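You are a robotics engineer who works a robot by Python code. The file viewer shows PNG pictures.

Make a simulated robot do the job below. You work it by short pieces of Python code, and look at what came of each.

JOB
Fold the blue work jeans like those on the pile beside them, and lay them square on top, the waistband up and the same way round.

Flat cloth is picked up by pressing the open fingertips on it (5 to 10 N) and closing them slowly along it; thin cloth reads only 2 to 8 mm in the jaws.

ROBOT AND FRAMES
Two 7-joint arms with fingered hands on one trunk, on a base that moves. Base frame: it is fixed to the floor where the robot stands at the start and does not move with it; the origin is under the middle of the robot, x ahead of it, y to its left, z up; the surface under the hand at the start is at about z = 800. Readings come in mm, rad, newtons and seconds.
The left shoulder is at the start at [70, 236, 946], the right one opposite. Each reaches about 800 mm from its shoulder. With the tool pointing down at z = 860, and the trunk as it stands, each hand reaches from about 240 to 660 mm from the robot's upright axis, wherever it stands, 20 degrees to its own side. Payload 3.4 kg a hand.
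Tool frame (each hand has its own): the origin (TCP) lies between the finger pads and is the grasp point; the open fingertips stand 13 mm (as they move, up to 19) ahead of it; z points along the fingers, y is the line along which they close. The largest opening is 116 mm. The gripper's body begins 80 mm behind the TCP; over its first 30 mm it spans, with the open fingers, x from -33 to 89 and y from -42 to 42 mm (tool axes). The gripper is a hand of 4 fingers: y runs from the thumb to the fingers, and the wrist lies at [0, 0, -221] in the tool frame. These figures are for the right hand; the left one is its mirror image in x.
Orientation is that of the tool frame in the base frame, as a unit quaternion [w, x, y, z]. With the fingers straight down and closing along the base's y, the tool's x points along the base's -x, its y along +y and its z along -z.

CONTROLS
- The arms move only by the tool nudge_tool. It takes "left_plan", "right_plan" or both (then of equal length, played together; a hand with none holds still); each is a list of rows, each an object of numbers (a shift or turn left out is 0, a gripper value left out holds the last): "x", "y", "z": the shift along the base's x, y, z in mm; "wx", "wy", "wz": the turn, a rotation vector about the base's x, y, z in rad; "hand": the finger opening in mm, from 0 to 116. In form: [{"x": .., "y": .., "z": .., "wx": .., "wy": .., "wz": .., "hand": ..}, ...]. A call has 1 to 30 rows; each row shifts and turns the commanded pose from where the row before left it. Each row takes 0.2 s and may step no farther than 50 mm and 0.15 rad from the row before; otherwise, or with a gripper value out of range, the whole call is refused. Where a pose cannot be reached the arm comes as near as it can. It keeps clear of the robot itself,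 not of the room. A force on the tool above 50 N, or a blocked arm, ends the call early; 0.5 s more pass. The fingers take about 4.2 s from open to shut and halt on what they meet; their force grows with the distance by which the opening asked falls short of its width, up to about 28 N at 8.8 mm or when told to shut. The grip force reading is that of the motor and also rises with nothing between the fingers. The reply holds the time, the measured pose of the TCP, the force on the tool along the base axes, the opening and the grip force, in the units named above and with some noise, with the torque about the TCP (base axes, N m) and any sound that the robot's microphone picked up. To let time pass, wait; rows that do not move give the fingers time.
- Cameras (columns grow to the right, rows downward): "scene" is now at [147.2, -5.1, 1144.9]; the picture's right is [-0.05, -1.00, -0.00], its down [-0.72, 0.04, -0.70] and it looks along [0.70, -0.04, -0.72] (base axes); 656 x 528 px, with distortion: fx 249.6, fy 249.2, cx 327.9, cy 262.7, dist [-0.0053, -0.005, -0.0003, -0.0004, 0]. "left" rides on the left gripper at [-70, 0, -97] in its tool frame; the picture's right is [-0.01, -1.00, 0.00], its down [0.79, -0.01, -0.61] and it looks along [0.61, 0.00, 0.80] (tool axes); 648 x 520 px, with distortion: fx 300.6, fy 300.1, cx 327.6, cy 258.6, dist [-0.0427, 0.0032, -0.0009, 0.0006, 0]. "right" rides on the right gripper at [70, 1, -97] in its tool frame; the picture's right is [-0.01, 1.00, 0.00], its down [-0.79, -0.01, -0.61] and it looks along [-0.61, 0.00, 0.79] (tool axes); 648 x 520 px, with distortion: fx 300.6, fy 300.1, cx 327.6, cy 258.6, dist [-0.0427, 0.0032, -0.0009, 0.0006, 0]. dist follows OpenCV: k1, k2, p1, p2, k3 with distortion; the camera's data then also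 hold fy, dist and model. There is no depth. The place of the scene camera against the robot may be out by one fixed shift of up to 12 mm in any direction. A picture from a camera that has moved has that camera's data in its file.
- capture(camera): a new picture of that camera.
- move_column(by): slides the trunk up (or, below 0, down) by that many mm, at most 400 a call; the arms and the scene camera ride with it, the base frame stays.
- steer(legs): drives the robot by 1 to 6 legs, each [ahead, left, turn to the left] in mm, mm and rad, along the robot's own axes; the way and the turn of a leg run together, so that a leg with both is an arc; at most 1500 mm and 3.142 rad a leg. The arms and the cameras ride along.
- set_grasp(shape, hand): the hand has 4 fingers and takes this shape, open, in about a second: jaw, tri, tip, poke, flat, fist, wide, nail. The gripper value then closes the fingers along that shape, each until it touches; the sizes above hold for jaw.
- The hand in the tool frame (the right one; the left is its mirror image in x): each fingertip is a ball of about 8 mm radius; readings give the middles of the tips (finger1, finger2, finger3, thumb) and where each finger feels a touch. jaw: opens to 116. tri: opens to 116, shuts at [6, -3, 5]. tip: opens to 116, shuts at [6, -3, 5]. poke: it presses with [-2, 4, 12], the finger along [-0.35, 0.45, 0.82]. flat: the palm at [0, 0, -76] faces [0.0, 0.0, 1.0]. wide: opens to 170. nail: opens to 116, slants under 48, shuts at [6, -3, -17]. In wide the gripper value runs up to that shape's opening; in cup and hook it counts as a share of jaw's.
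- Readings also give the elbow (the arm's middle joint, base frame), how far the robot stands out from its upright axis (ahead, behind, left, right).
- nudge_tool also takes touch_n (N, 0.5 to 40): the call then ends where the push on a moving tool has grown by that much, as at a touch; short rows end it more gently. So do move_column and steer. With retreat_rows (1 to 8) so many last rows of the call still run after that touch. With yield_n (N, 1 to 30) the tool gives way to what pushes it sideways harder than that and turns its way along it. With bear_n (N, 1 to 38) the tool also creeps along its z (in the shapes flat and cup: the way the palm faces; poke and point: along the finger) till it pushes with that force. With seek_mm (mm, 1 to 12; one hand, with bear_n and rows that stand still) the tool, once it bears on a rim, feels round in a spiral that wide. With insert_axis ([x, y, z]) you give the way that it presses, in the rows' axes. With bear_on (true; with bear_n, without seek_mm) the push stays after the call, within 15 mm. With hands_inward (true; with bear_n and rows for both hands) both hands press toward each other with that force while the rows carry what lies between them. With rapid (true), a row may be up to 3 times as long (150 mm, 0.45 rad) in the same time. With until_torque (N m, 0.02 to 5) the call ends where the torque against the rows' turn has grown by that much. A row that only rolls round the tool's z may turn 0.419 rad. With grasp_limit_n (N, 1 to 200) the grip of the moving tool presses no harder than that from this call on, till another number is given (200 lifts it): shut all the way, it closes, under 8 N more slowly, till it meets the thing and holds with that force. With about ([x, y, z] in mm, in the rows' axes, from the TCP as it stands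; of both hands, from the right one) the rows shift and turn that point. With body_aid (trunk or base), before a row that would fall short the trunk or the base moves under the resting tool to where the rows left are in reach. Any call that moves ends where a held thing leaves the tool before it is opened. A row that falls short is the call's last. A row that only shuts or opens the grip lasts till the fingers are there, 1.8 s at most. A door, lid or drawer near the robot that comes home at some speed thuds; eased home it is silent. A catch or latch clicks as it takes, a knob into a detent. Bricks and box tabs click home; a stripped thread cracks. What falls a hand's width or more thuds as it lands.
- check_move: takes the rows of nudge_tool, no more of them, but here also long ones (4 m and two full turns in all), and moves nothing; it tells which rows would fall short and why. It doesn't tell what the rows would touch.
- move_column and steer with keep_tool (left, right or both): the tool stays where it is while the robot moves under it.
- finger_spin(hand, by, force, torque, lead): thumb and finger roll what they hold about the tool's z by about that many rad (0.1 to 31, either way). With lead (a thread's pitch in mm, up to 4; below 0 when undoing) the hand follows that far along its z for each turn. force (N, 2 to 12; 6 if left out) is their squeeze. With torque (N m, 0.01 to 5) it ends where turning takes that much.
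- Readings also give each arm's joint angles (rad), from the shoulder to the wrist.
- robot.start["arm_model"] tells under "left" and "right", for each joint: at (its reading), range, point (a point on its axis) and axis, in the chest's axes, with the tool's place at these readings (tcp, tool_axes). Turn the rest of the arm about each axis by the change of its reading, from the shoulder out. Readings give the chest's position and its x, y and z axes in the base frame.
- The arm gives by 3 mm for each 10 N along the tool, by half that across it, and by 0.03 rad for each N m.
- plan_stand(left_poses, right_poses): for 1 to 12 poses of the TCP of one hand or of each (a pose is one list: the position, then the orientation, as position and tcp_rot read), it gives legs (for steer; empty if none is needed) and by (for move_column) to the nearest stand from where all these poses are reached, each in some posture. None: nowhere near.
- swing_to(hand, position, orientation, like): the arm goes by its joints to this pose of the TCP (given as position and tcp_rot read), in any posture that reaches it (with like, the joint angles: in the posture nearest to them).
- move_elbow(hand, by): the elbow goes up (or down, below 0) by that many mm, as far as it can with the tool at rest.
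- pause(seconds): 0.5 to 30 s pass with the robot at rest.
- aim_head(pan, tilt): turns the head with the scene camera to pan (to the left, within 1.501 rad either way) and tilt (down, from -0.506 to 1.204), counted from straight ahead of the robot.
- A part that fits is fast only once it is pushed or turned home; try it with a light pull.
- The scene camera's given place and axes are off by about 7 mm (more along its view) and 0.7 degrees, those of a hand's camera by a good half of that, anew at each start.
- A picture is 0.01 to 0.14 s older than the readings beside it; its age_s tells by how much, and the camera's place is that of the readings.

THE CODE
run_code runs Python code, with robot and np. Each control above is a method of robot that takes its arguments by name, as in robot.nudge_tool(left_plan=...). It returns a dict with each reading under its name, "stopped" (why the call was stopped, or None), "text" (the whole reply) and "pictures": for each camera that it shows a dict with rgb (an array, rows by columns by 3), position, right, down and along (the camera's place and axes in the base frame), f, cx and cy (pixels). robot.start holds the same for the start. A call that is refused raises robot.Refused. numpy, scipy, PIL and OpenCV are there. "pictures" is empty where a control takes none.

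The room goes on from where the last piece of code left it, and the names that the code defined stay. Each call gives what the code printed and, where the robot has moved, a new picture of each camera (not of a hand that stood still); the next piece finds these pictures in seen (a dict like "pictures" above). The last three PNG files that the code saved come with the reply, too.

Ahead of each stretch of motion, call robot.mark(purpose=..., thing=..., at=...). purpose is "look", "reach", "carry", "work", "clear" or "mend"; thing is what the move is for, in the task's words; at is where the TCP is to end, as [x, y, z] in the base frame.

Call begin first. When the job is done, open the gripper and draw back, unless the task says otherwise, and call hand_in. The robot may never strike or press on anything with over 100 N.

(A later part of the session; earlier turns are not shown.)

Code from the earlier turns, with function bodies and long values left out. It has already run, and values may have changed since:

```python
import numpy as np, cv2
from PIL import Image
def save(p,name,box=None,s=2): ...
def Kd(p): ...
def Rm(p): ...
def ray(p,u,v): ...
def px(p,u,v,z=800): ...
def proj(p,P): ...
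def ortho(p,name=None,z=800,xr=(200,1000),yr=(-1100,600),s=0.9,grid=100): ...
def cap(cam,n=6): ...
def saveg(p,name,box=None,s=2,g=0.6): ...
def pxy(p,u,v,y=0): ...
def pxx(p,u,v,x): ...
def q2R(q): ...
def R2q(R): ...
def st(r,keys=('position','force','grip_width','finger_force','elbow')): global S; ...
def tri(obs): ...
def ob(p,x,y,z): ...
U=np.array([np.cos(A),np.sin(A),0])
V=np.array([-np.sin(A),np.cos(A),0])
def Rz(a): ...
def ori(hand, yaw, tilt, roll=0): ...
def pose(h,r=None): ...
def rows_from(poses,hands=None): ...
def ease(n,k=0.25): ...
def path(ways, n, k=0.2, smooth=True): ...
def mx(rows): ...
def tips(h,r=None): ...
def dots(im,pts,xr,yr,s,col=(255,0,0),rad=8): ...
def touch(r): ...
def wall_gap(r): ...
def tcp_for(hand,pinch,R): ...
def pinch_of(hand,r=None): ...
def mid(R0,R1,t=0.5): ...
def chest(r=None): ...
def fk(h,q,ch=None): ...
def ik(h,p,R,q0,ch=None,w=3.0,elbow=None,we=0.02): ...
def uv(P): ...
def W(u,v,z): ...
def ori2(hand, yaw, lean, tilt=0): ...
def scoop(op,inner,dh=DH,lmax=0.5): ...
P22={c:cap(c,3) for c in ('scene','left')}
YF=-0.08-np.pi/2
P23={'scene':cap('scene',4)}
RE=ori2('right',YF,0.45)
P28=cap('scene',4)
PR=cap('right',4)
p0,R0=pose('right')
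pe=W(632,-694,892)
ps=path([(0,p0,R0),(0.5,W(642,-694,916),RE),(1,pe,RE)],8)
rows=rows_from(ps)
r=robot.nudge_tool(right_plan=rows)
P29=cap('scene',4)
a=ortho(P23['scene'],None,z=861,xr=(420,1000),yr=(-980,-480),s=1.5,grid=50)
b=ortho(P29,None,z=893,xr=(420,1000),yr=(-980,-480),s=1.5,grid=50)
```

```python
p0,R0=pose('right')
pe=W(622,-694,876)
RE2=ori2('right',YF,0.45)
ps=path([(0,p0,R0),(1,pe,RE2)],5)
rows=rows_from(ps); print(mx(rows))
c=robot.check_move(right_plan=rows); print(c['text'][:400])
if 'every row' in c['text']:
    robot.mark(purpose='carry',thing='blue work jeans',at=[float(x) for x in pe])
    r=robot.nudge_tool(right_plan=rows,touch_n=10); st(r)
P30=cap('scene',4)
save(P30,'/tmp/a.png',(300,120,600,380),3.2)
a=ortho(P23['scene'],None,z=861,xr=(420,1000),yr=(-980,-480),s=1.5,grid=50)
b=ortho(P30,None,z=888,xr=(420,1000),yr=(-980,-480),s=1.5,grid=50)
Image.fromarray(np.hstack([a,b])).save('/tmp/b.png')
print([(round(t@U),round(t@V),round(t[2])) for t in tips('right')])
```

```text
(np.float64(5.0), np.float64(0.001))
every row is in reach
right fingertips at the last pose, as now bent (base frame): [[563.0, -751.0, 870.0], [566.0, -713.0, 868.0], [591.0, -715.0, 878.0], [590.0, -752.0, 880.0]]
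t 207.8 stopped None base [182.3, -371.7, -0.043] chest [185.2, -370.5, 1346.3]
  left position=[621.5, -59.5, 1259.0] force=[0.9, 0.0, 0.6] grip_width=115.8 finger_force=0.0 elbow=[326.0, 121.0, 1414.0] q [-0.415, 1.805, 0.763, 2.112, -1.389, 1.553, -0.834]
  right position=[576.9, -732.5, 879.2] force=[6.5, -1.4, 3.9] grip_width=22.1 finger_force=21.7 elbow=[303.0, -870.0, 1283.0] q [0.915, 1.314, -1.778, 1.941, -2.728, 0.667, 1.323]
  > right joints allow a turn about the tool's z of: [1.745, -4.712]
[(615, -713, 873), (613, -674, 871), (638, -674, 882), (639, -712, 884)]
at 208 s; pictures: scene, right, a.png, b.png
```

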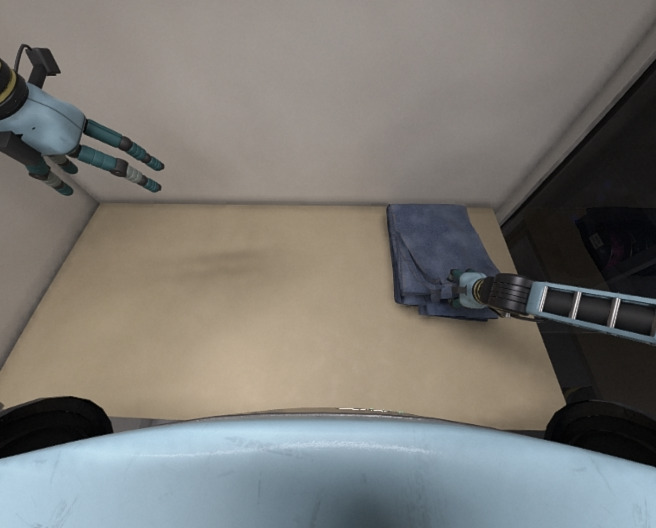

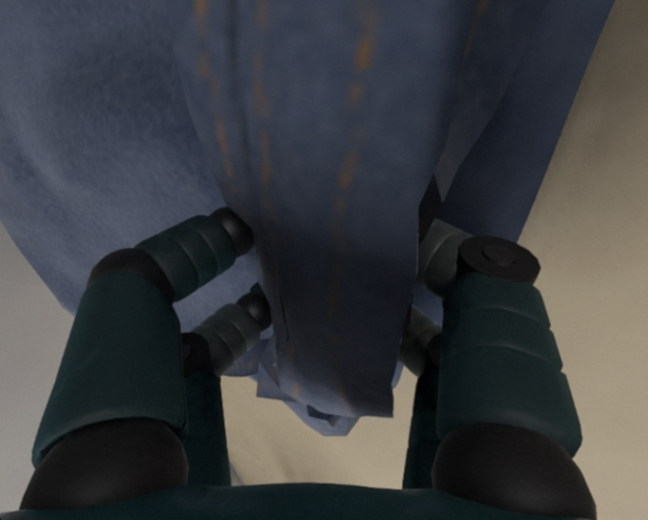

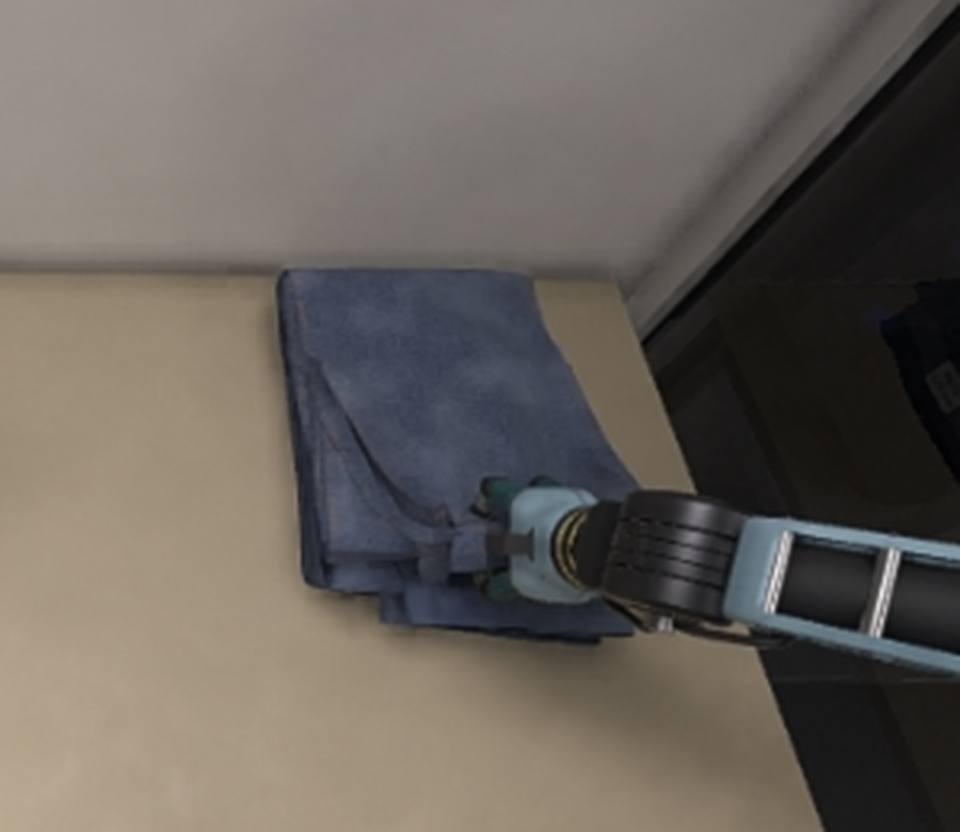

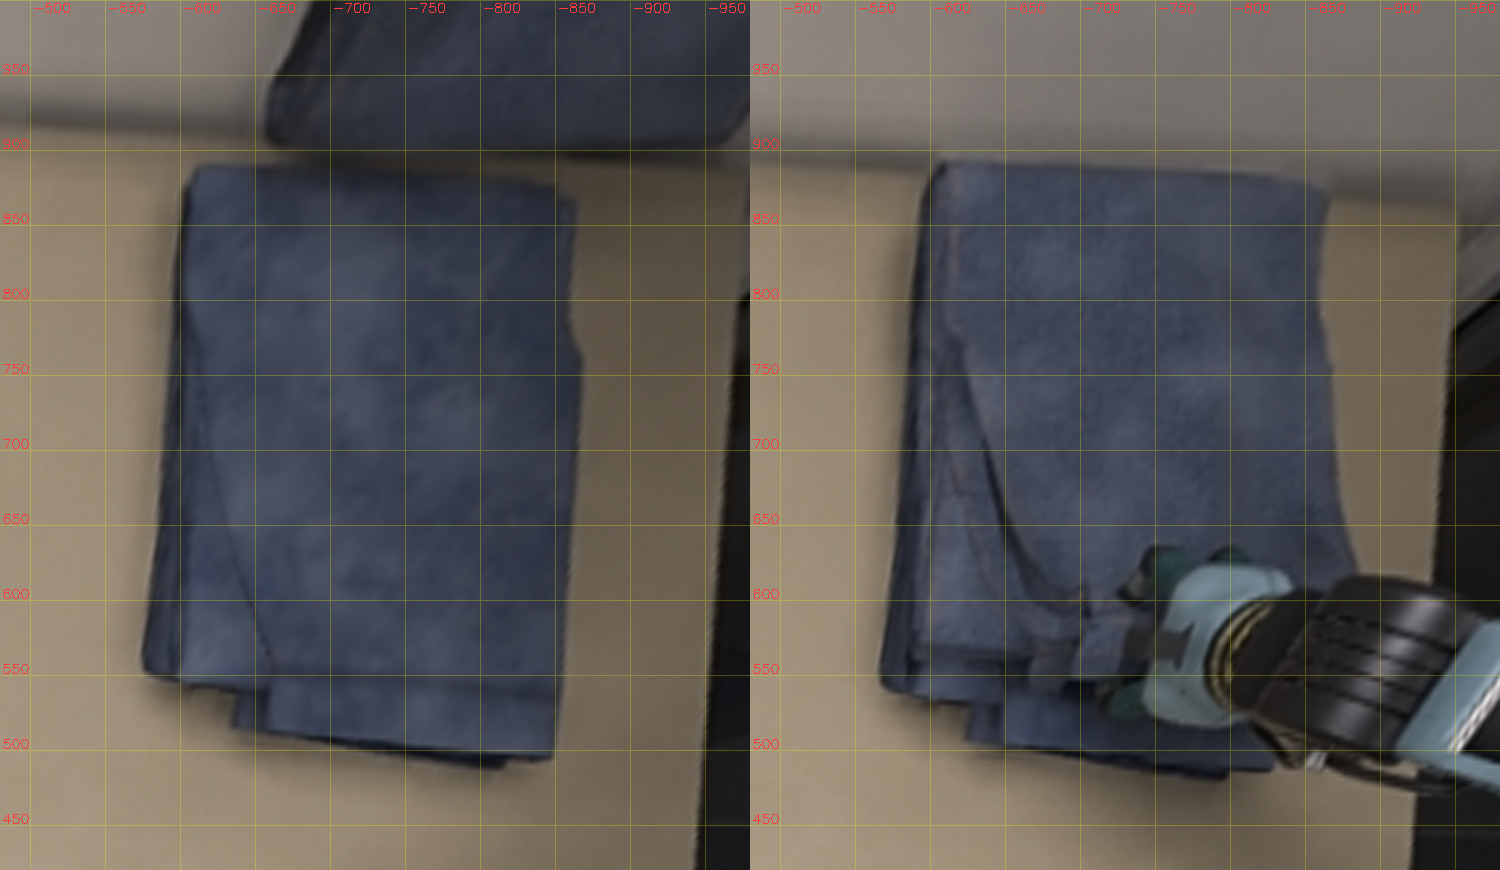

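```python
def unscoop(op,inner,dh=17.5):
    g=op+16; ln=min(0.45,np.arcsin(min(0.9,dh/g))); R=ori2('right',YF,ln)
    return np.array(inner,float)-R.apply([0,-g/2,4.5]),R
p0,R0=pose('right')
inner0=p0+R0.apply([0,-19,4.5]); print(inner0@U,inner0@V,inner0[2])
ops=[22,22]+list(np.linspace(22,116,18)[1:])
ps=[(p0,R0)]
for i,op in enumerate(ops[1:]):
    f=i/(len(ops)-2)
    inn=inner0+np.array([0,0,1.0])*min(1,4*f)
    ps.append(unscoop(op,inn))
rows=rows_from(ps,[116]+[None]*(len(ps)-2)); print(len(rows),mx(rows))
for (p,R),op in zip(ps,ops):
    g=op+16; o=p+R.apply([0,g/2,4.5]); print(round(op),round(p@U),round(p[2]),'outer',round(o@U),round(o[2]))
c=robot.check_move(right_plan=rows); print(c['text'][:500])
```

```text
642.2759872216385 -693.7919662794903 883.6240783404381
18 (np.float64(2.8), np.float64(0.049))
22 623 879 outer 608 867
22 623 879 outer 608 867
28 621 879 outer 602 866
33 618 880 outer 596 867
39 615 880 outer 591 867
44 612 880 outer 585 867
50 609 880 outer 579 867
55 607 880 outer 573 867
61 604 880 outer 568 867
66 601 880 outer 562 867
72 598 880 outer 556 867
77 596 880 outer 551 867
83 593 880 outer 545 867
88 590 880 outer 539 867
94 587 880 outer 534 867
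99 585 880 outer 528 867
105 582 880 outer 523 867
110 579 880 outer 517 867
116 576 880 outer 511 867
every row is in reach
right fingertips at the last pose, as now bent (base frame): [[515.0, -747.0, 873.0], [516.0, -709.0, 872.0], [544.0, -711.0, 874.0], [543.0, -748.0, 875.0]]
at 208 s; pictures: scene
```

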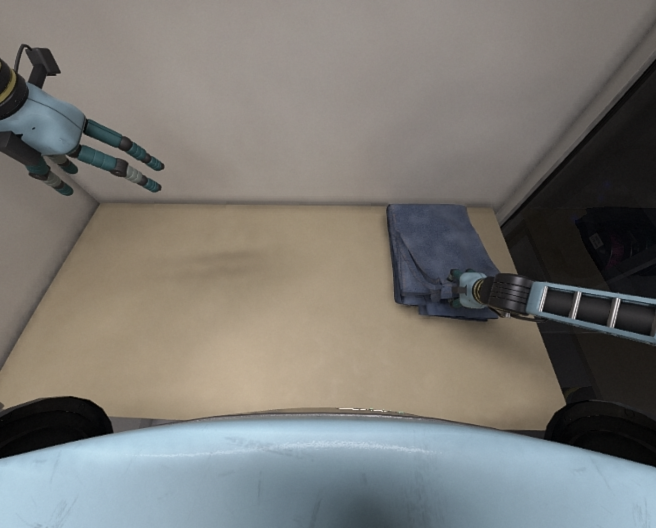

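```python
rows[0]['z']+=1; rows[1]['z']+=1; rows[2]['z']+=1
robot.mark(purpose='clear',thing='blue work jeans',at=[float(x) for x in ps[-1][0]])
r=robot.nudge_tool(right_plan=rows); st(r)
P31=cap('scene',4)
save(P31,'/tmp/a.png',(300,120,600,380),3.2)
print([(round(t@U),round(t@V),round(t[2])) for t in tips('right')])
```

```text
t 212.4 stopped None base [182.3, -371.7, -0.043] chest [184.4, -370.7, 1346.2]
  left position=[621.2, -59.6, 1259.2] force=[0.8, -0.3, 0.8] grip_width=115.8 finger_force=0.2 elbow=[326.0, 121.0, 1414.0] q [-0.417, 1.806, 0.763, 2.11, -1.388, 1.553, -0.834]
  right position=[526.8, -729.5, 880.2] force=[2.0, -0.6, 1.9] grip_width=114.3 finger_force=0.0 elbow=[308.0, -870.0, 1290.0] q [1.014, 1.318, -1.792, 1.944, -2.182, 0.866, 0.92]
  > right joints allow a turn about the tool's z of: [2.094, -4.014]
[(507, -712, 868), (508, -674, 868), (641, -676, 885), (639, -712, 884)]
at 213 s; pictures: scene, right, a.png
```

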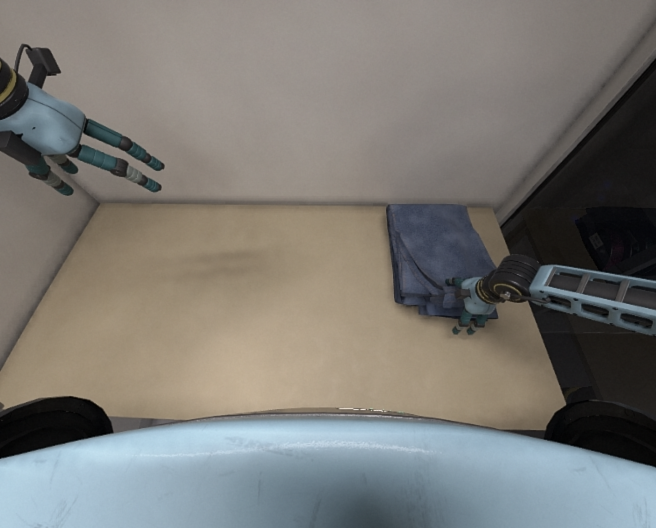

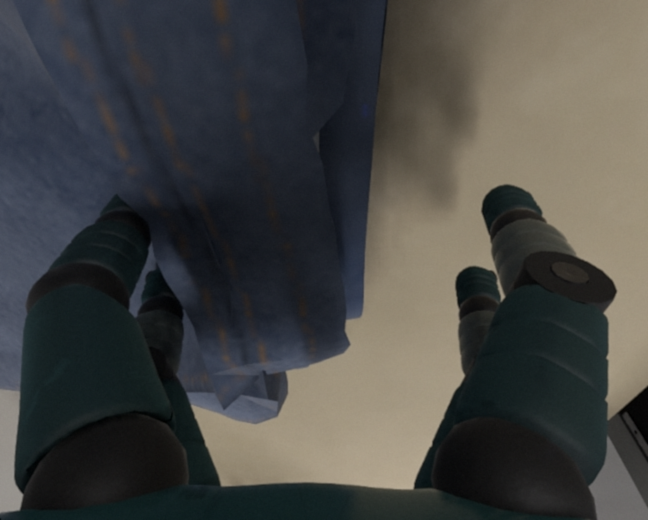

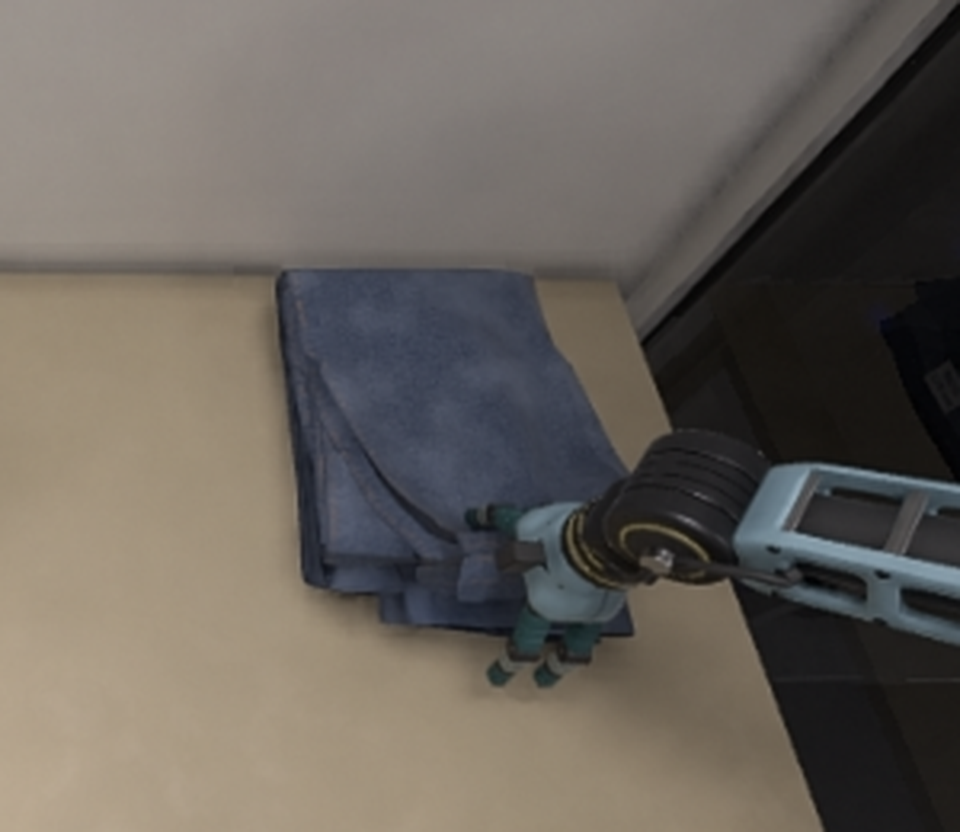

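```python
p0,R0=pose('right')
Rb=ori2('right',YF,0.13)
pe=np.array([440,-715,1010.])
ps=path([(0,p0,R0),(0.4,p0+np.array([0,0,65]),R0),(1,pe,Rb)],12)
rows=rows_from(ps); print(mx(rows))
c=robot.check_move(right_plan=rows); print(c['text'][:400])
if 'every row' in c['text']:
    robot.mark(purpose='clear',thing='blue work jeans',at=[float(x) for x in pe])
    r=robot.nudge_tool(right_plan=rows); st(r)
P32=cap('scene',6); PR32=cap('right',4)
save(P32,'/tmp/a.png',(340,170,560,360),4.5)
a=ortho(P23['scene'],None,z=850,xr=(420,1000),yr=(-980,-480),s=1.5,grid=50)
b=ortho(P32,None,z=880,xr=(420,1000),yr=(-980,-480),s=1.5,grid=50)
Image.fromarray(np.hstack([a,b])).save('/tmp/b.png')
saveg(PR32,'/tmp/c.png',None,1.8,0.7)
```

```text
(np.float64(23.9), np.float64(0.002))
right hand would fall short: row 12 (row 12: joint 4 at its end (1 is at the shoulder); short by 5.0 mm and 0.0 rad; the last pose is in reach with the trunk moved by 50.0 mm; with body_aid the robot looks for a place from which the rows are in reach)
right fingertips at the last pose, as now bent (base frame): [[373.0, -728.0, 997.0], [377.0, -690.0, 997.0], [508.0, -701.0, 1014.0], [503.0, -738.
at 213 s; pictures: scene, a.png, b.png, c.png
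```

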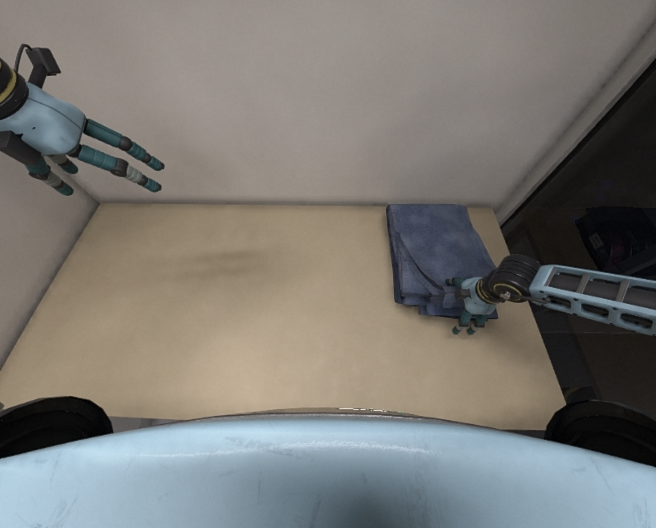

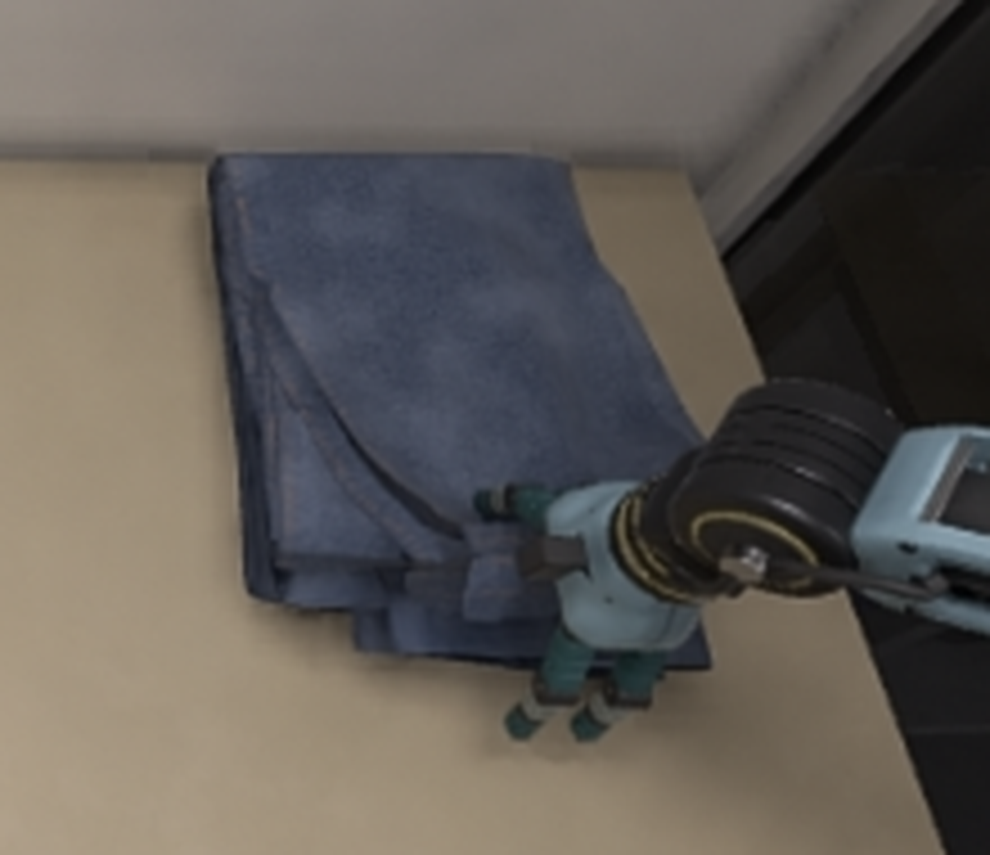

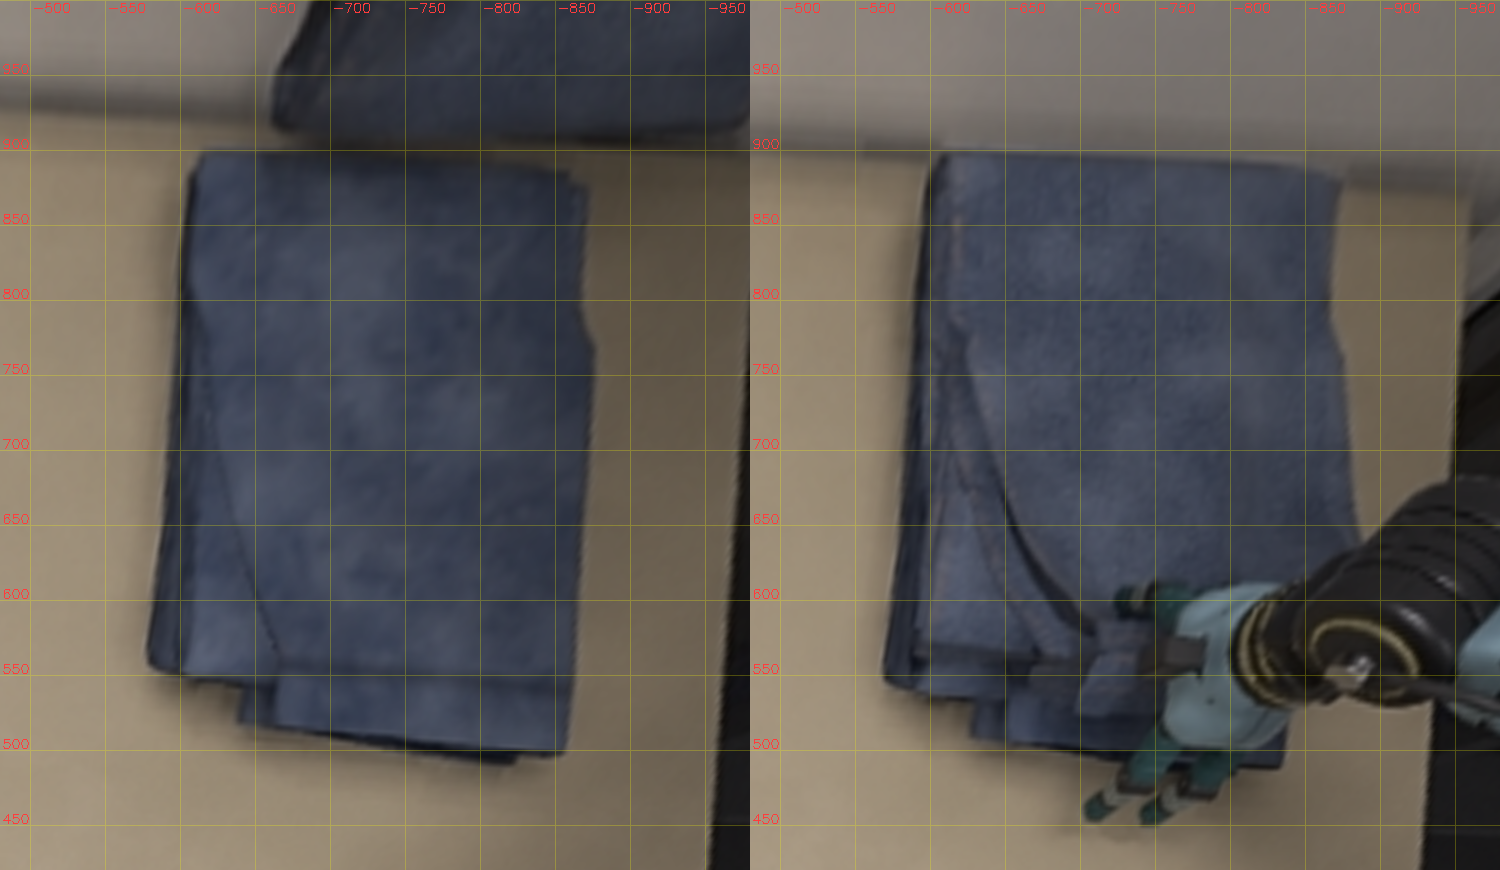

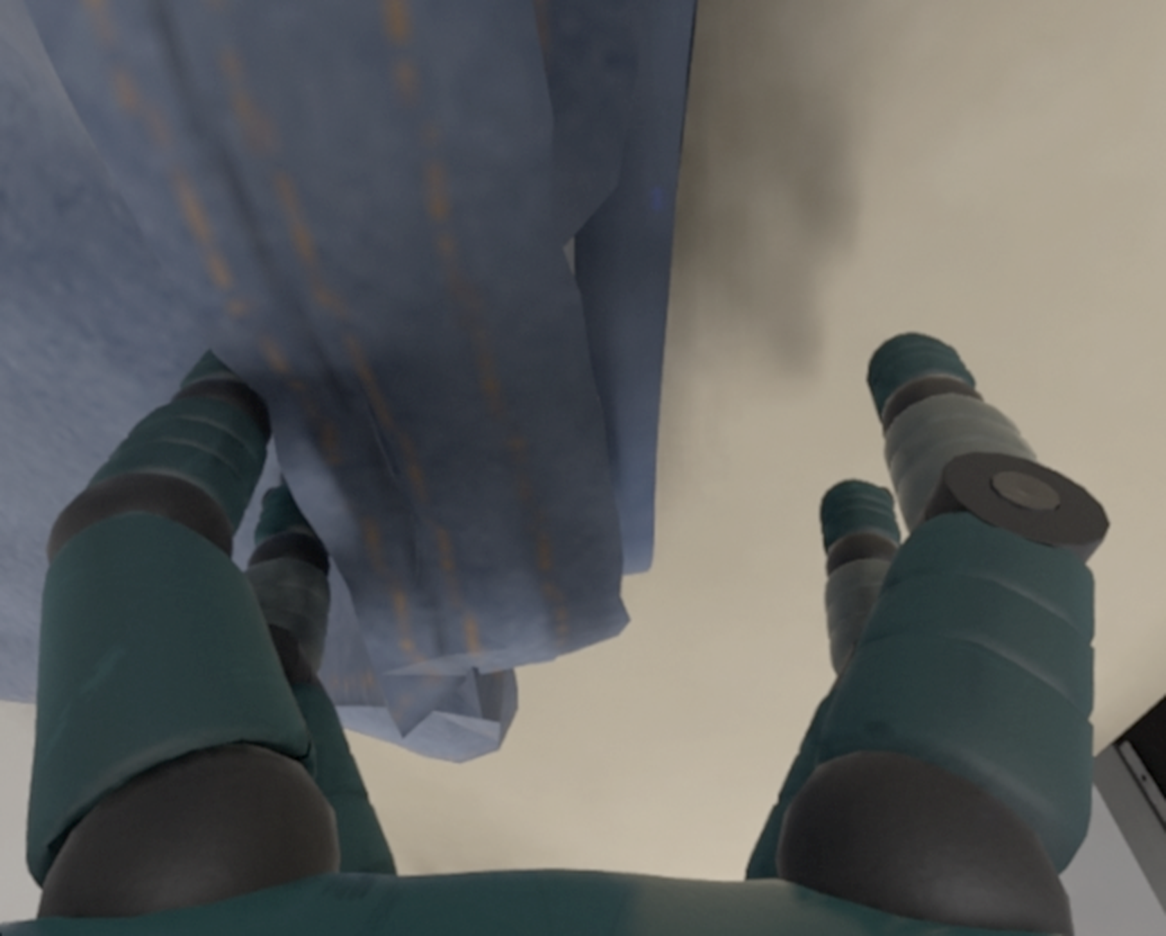

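```python
p0,R0=pose('right')
Rb=ori2('right',YF,0.10)
pe=np.array([450,-735,985.])
ps=path([(0,p0,R0),(0.45,p0+np.array([2,0,68]),R0),(1,pe,Rb)],12)
rows=rows_from(ps); print(mx(rows))
c=robot.check_move(right_plan=rows); print(c['text'][:400])
if 'every row' in c['text']:
    robot.mark(purpose='clear',thing='blue work jeans',at=[float(x) for x in pe])
    r=robot.nudge_tool(right_plan=rows); st(r)
    P32=cap('scene',6); PR32=cap('right',4)
    save(P32,'/tmp/a.png',(340,170,560,360),4.5)
    a=ortho(P23['scene'],None,z=850,xr=(420,1000),yr=(-980,-480),s=1.5,grid=50)
    b=ortho(P32,None,z=880,xr=(420,1000),yr=(-980,-480),s=1.5,grid=50)
    Image.fromarray(np.hstack([a,b])).save('/tmp/b.png')
    saveg(PR32,'/tmp/c.png',None,1.8,0.7)
```

```text
(np.float64(21.6), np.float64(0.005))
every row is in reach
right fingertips at the last pose, as now bent (base frame): [[383.0, -748.0, 974.0], [387.0, -710.0, 974.0], [519.0, -721.0, 987.0], [514.0, -758.0, 986.0]]
t 215.7 stopped None base [182.3, -371.7, -0.043] chest [183.8, -370.9, 1345.1]
  left position=[621.2, -59.9, 1259.3] force=[0.5, -0.4, 0.2] grip_width=115.8 finger_force=0.0 elbow=[326.0, 121.0, 1414.0] q [-0.417, 1.81, 0.763, 2.105, -1.386, 1.553, -0.836]
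  right position=[450.8, -734.8, 984.7] force=[0.3, 0.0, -0.5] grip_width=115.4 finger_force=0.1 elbow=[205.0, -882.0, 1352.0] q [1.115, 1.765, -1.733, 2.402, -2.07, 1.035, 0.805]
  > right joints allow a turn about the tool's z of: [2.094, -3.84]
at 216 s; pictures: scene, right, a.png, b.png, c.png
```

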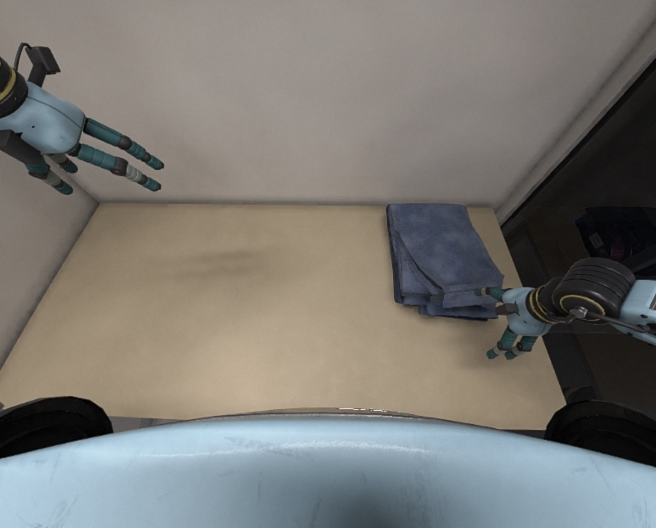

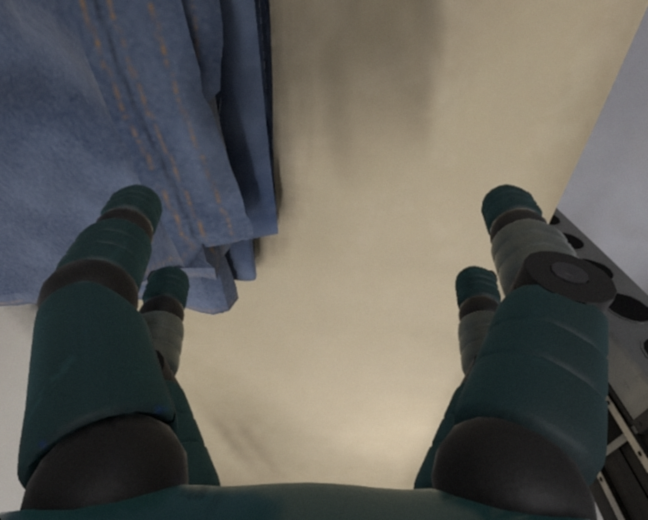

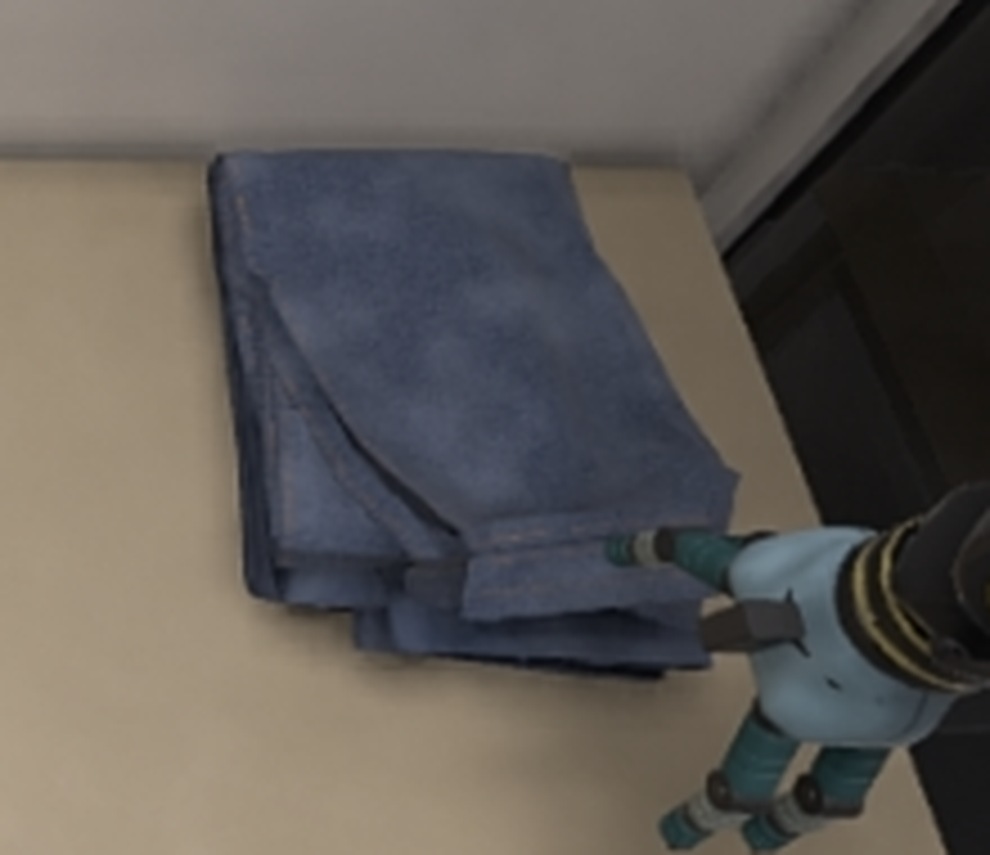

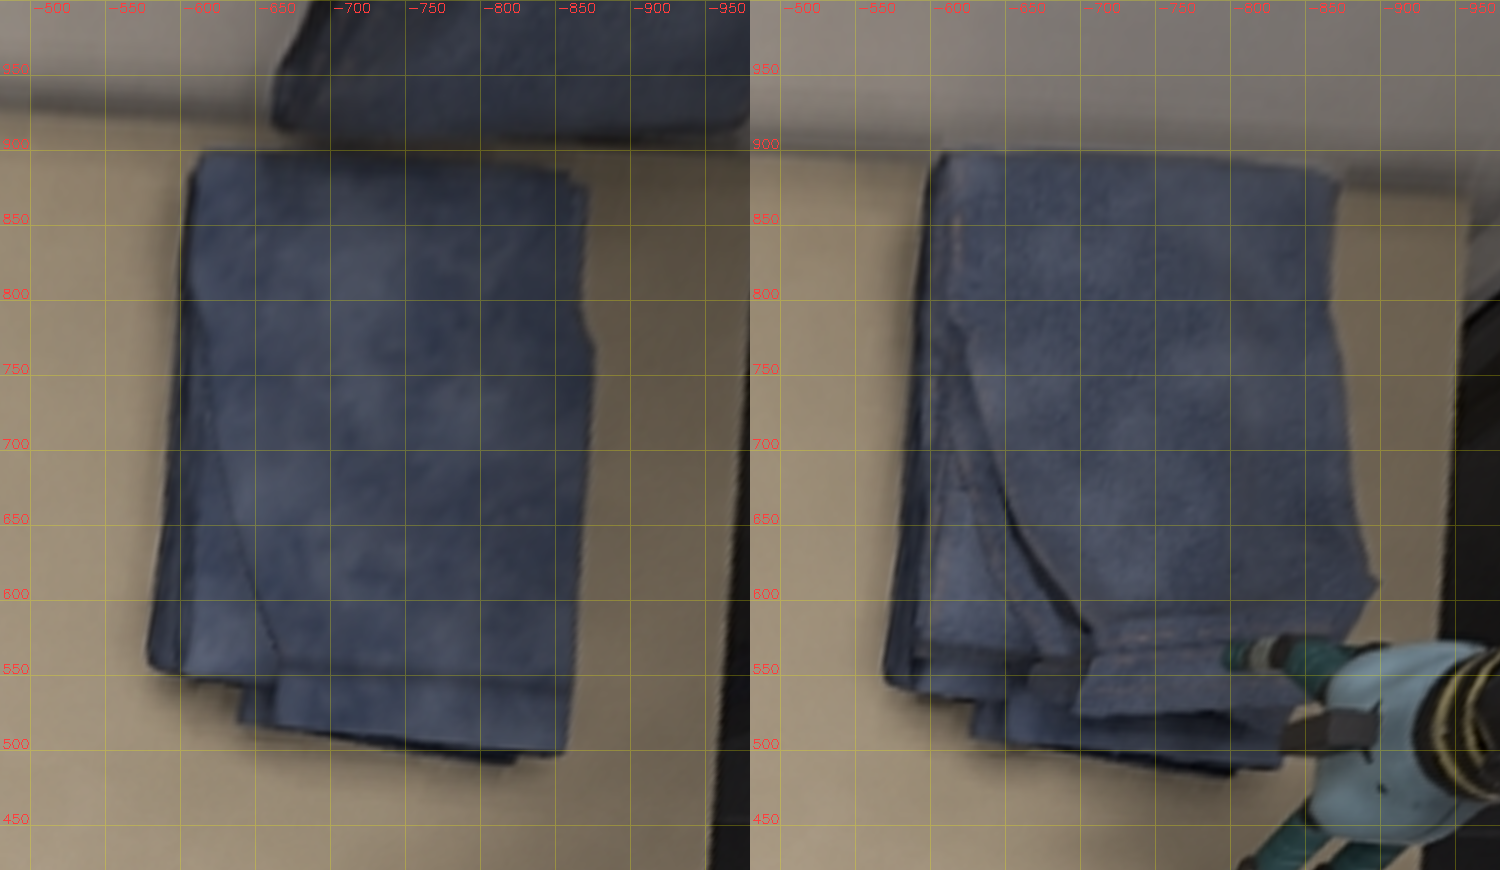

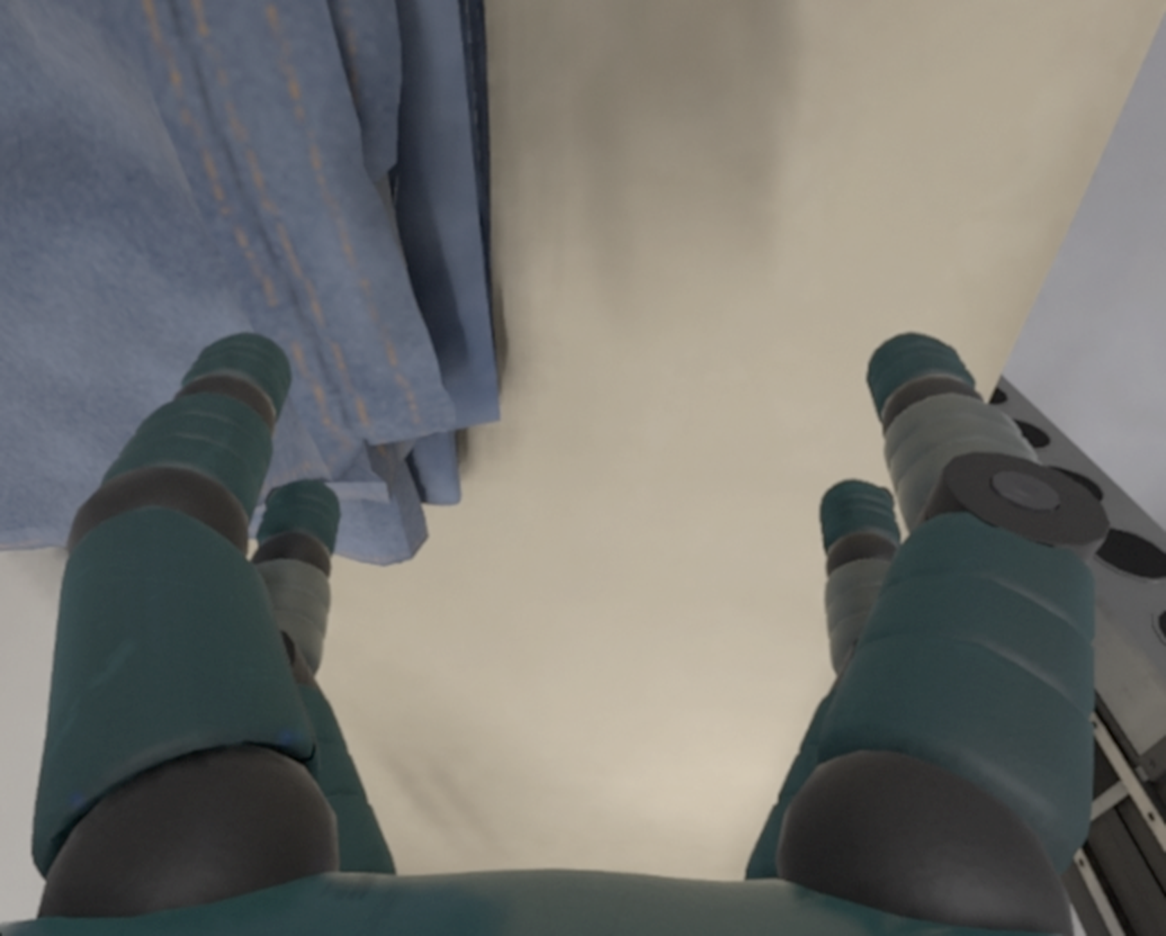

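```python
PL32=cap('left',4)
saveg(PL32,'/tmp/a.png',None,1.5,0.7)
a=ortho(PR32,None,z=875,xr=(420,760),yr=(-980,-600),s=2.2,grid=50)
b=ortho(P32,None,z=875,xr=(420,760),yr=(-980,-600),s=2.2,grid=50)
im=np.hstack([a,b]); im=(255*(im/255.)**0.65).astype(np.uint8)
Image.fromarray(im).save('/tmp/b.png')
saveg(P32,'/tmp/c.png',(385,240,525,335),8,0.6)
print(PR32['position'],PR32['along'])
```

```text
[ 435.9 -804.  1081.7] [ 0.1309  0.6001 -0.7891]
at 216 s; pictures: a.png, b.png, c.png
```

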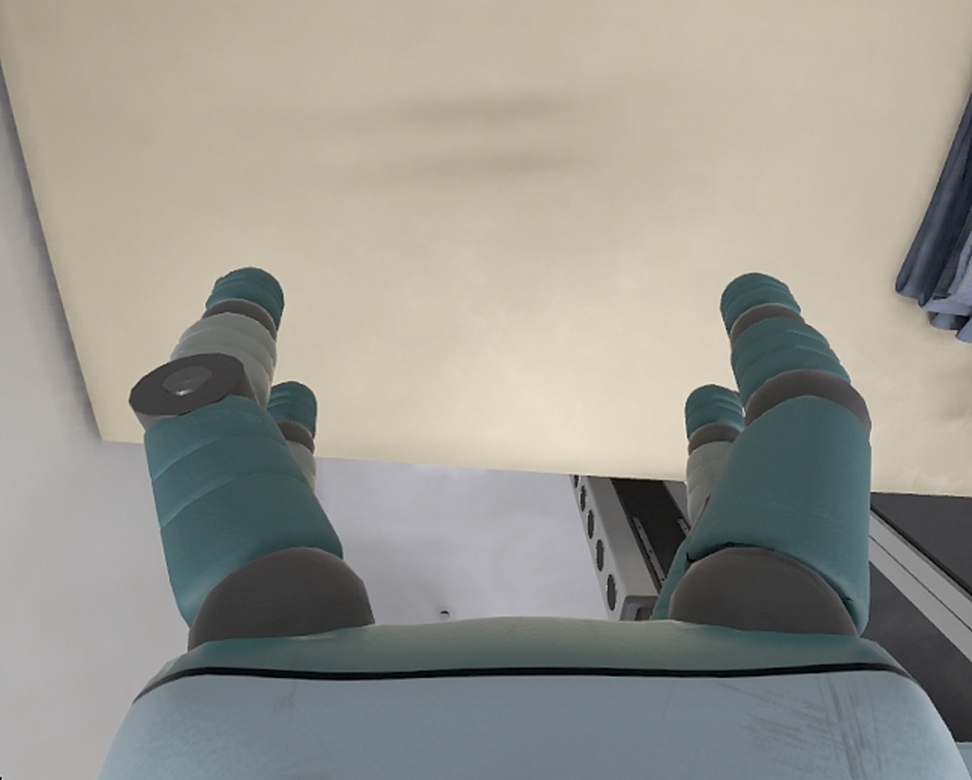

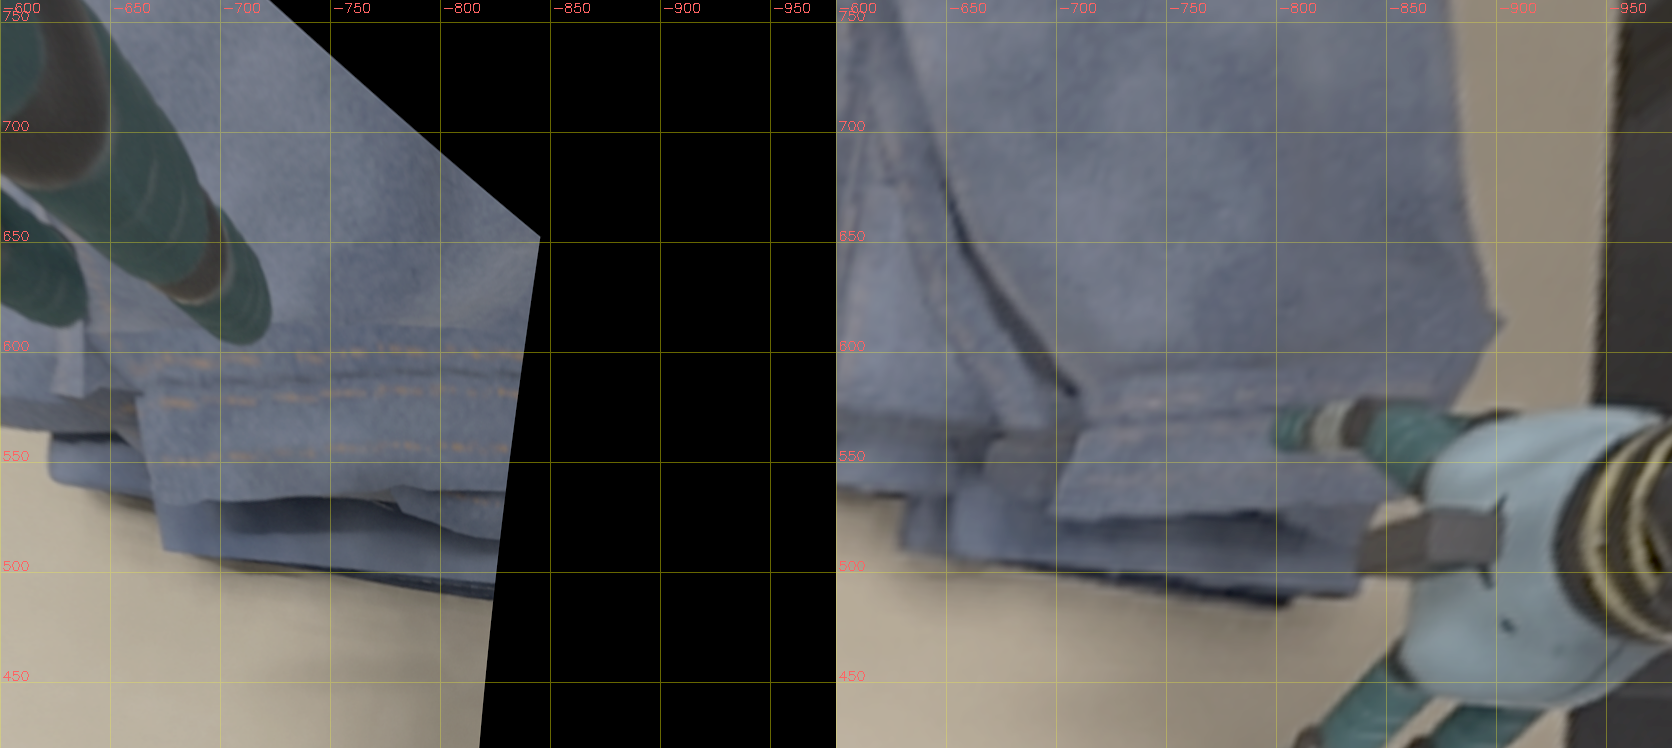

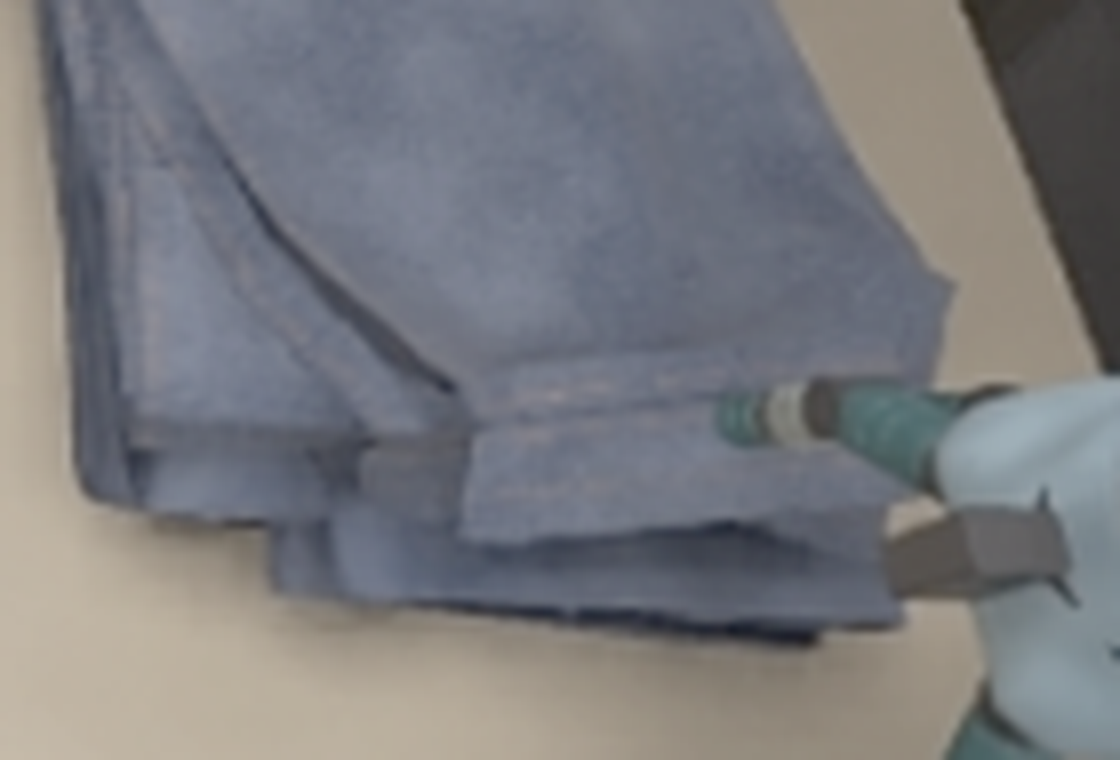

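```python
a=ortho(P32,None,z=897,xr=(420,950),yr=(-950,-520),s=1.7,grid=50)
b=ortho(P23['scene'],None,z=847,xr=(420,950),yr=(-950,-520),s=1.7,grid=50)
im=np.hstack([b,a]); im=(255*(im/255.)**0.65).astype(np.uint8)
Image.fromarray(im).save('/tmp/a.png')
c=ortho(P22['scene'],None,z=835,xr=(350,900),yr=(-700,100),s=1.6,grid=50)
Image.fromarray((255*(c/255.)**0.65).astype(np.uint8)).save('/tmp/b.png')
saveg(PL32,'/tmp/c.png',(560,40,648,260),5,0.6)
```

```text
at 216 s; pictures: a.png, b.png, c.png
```

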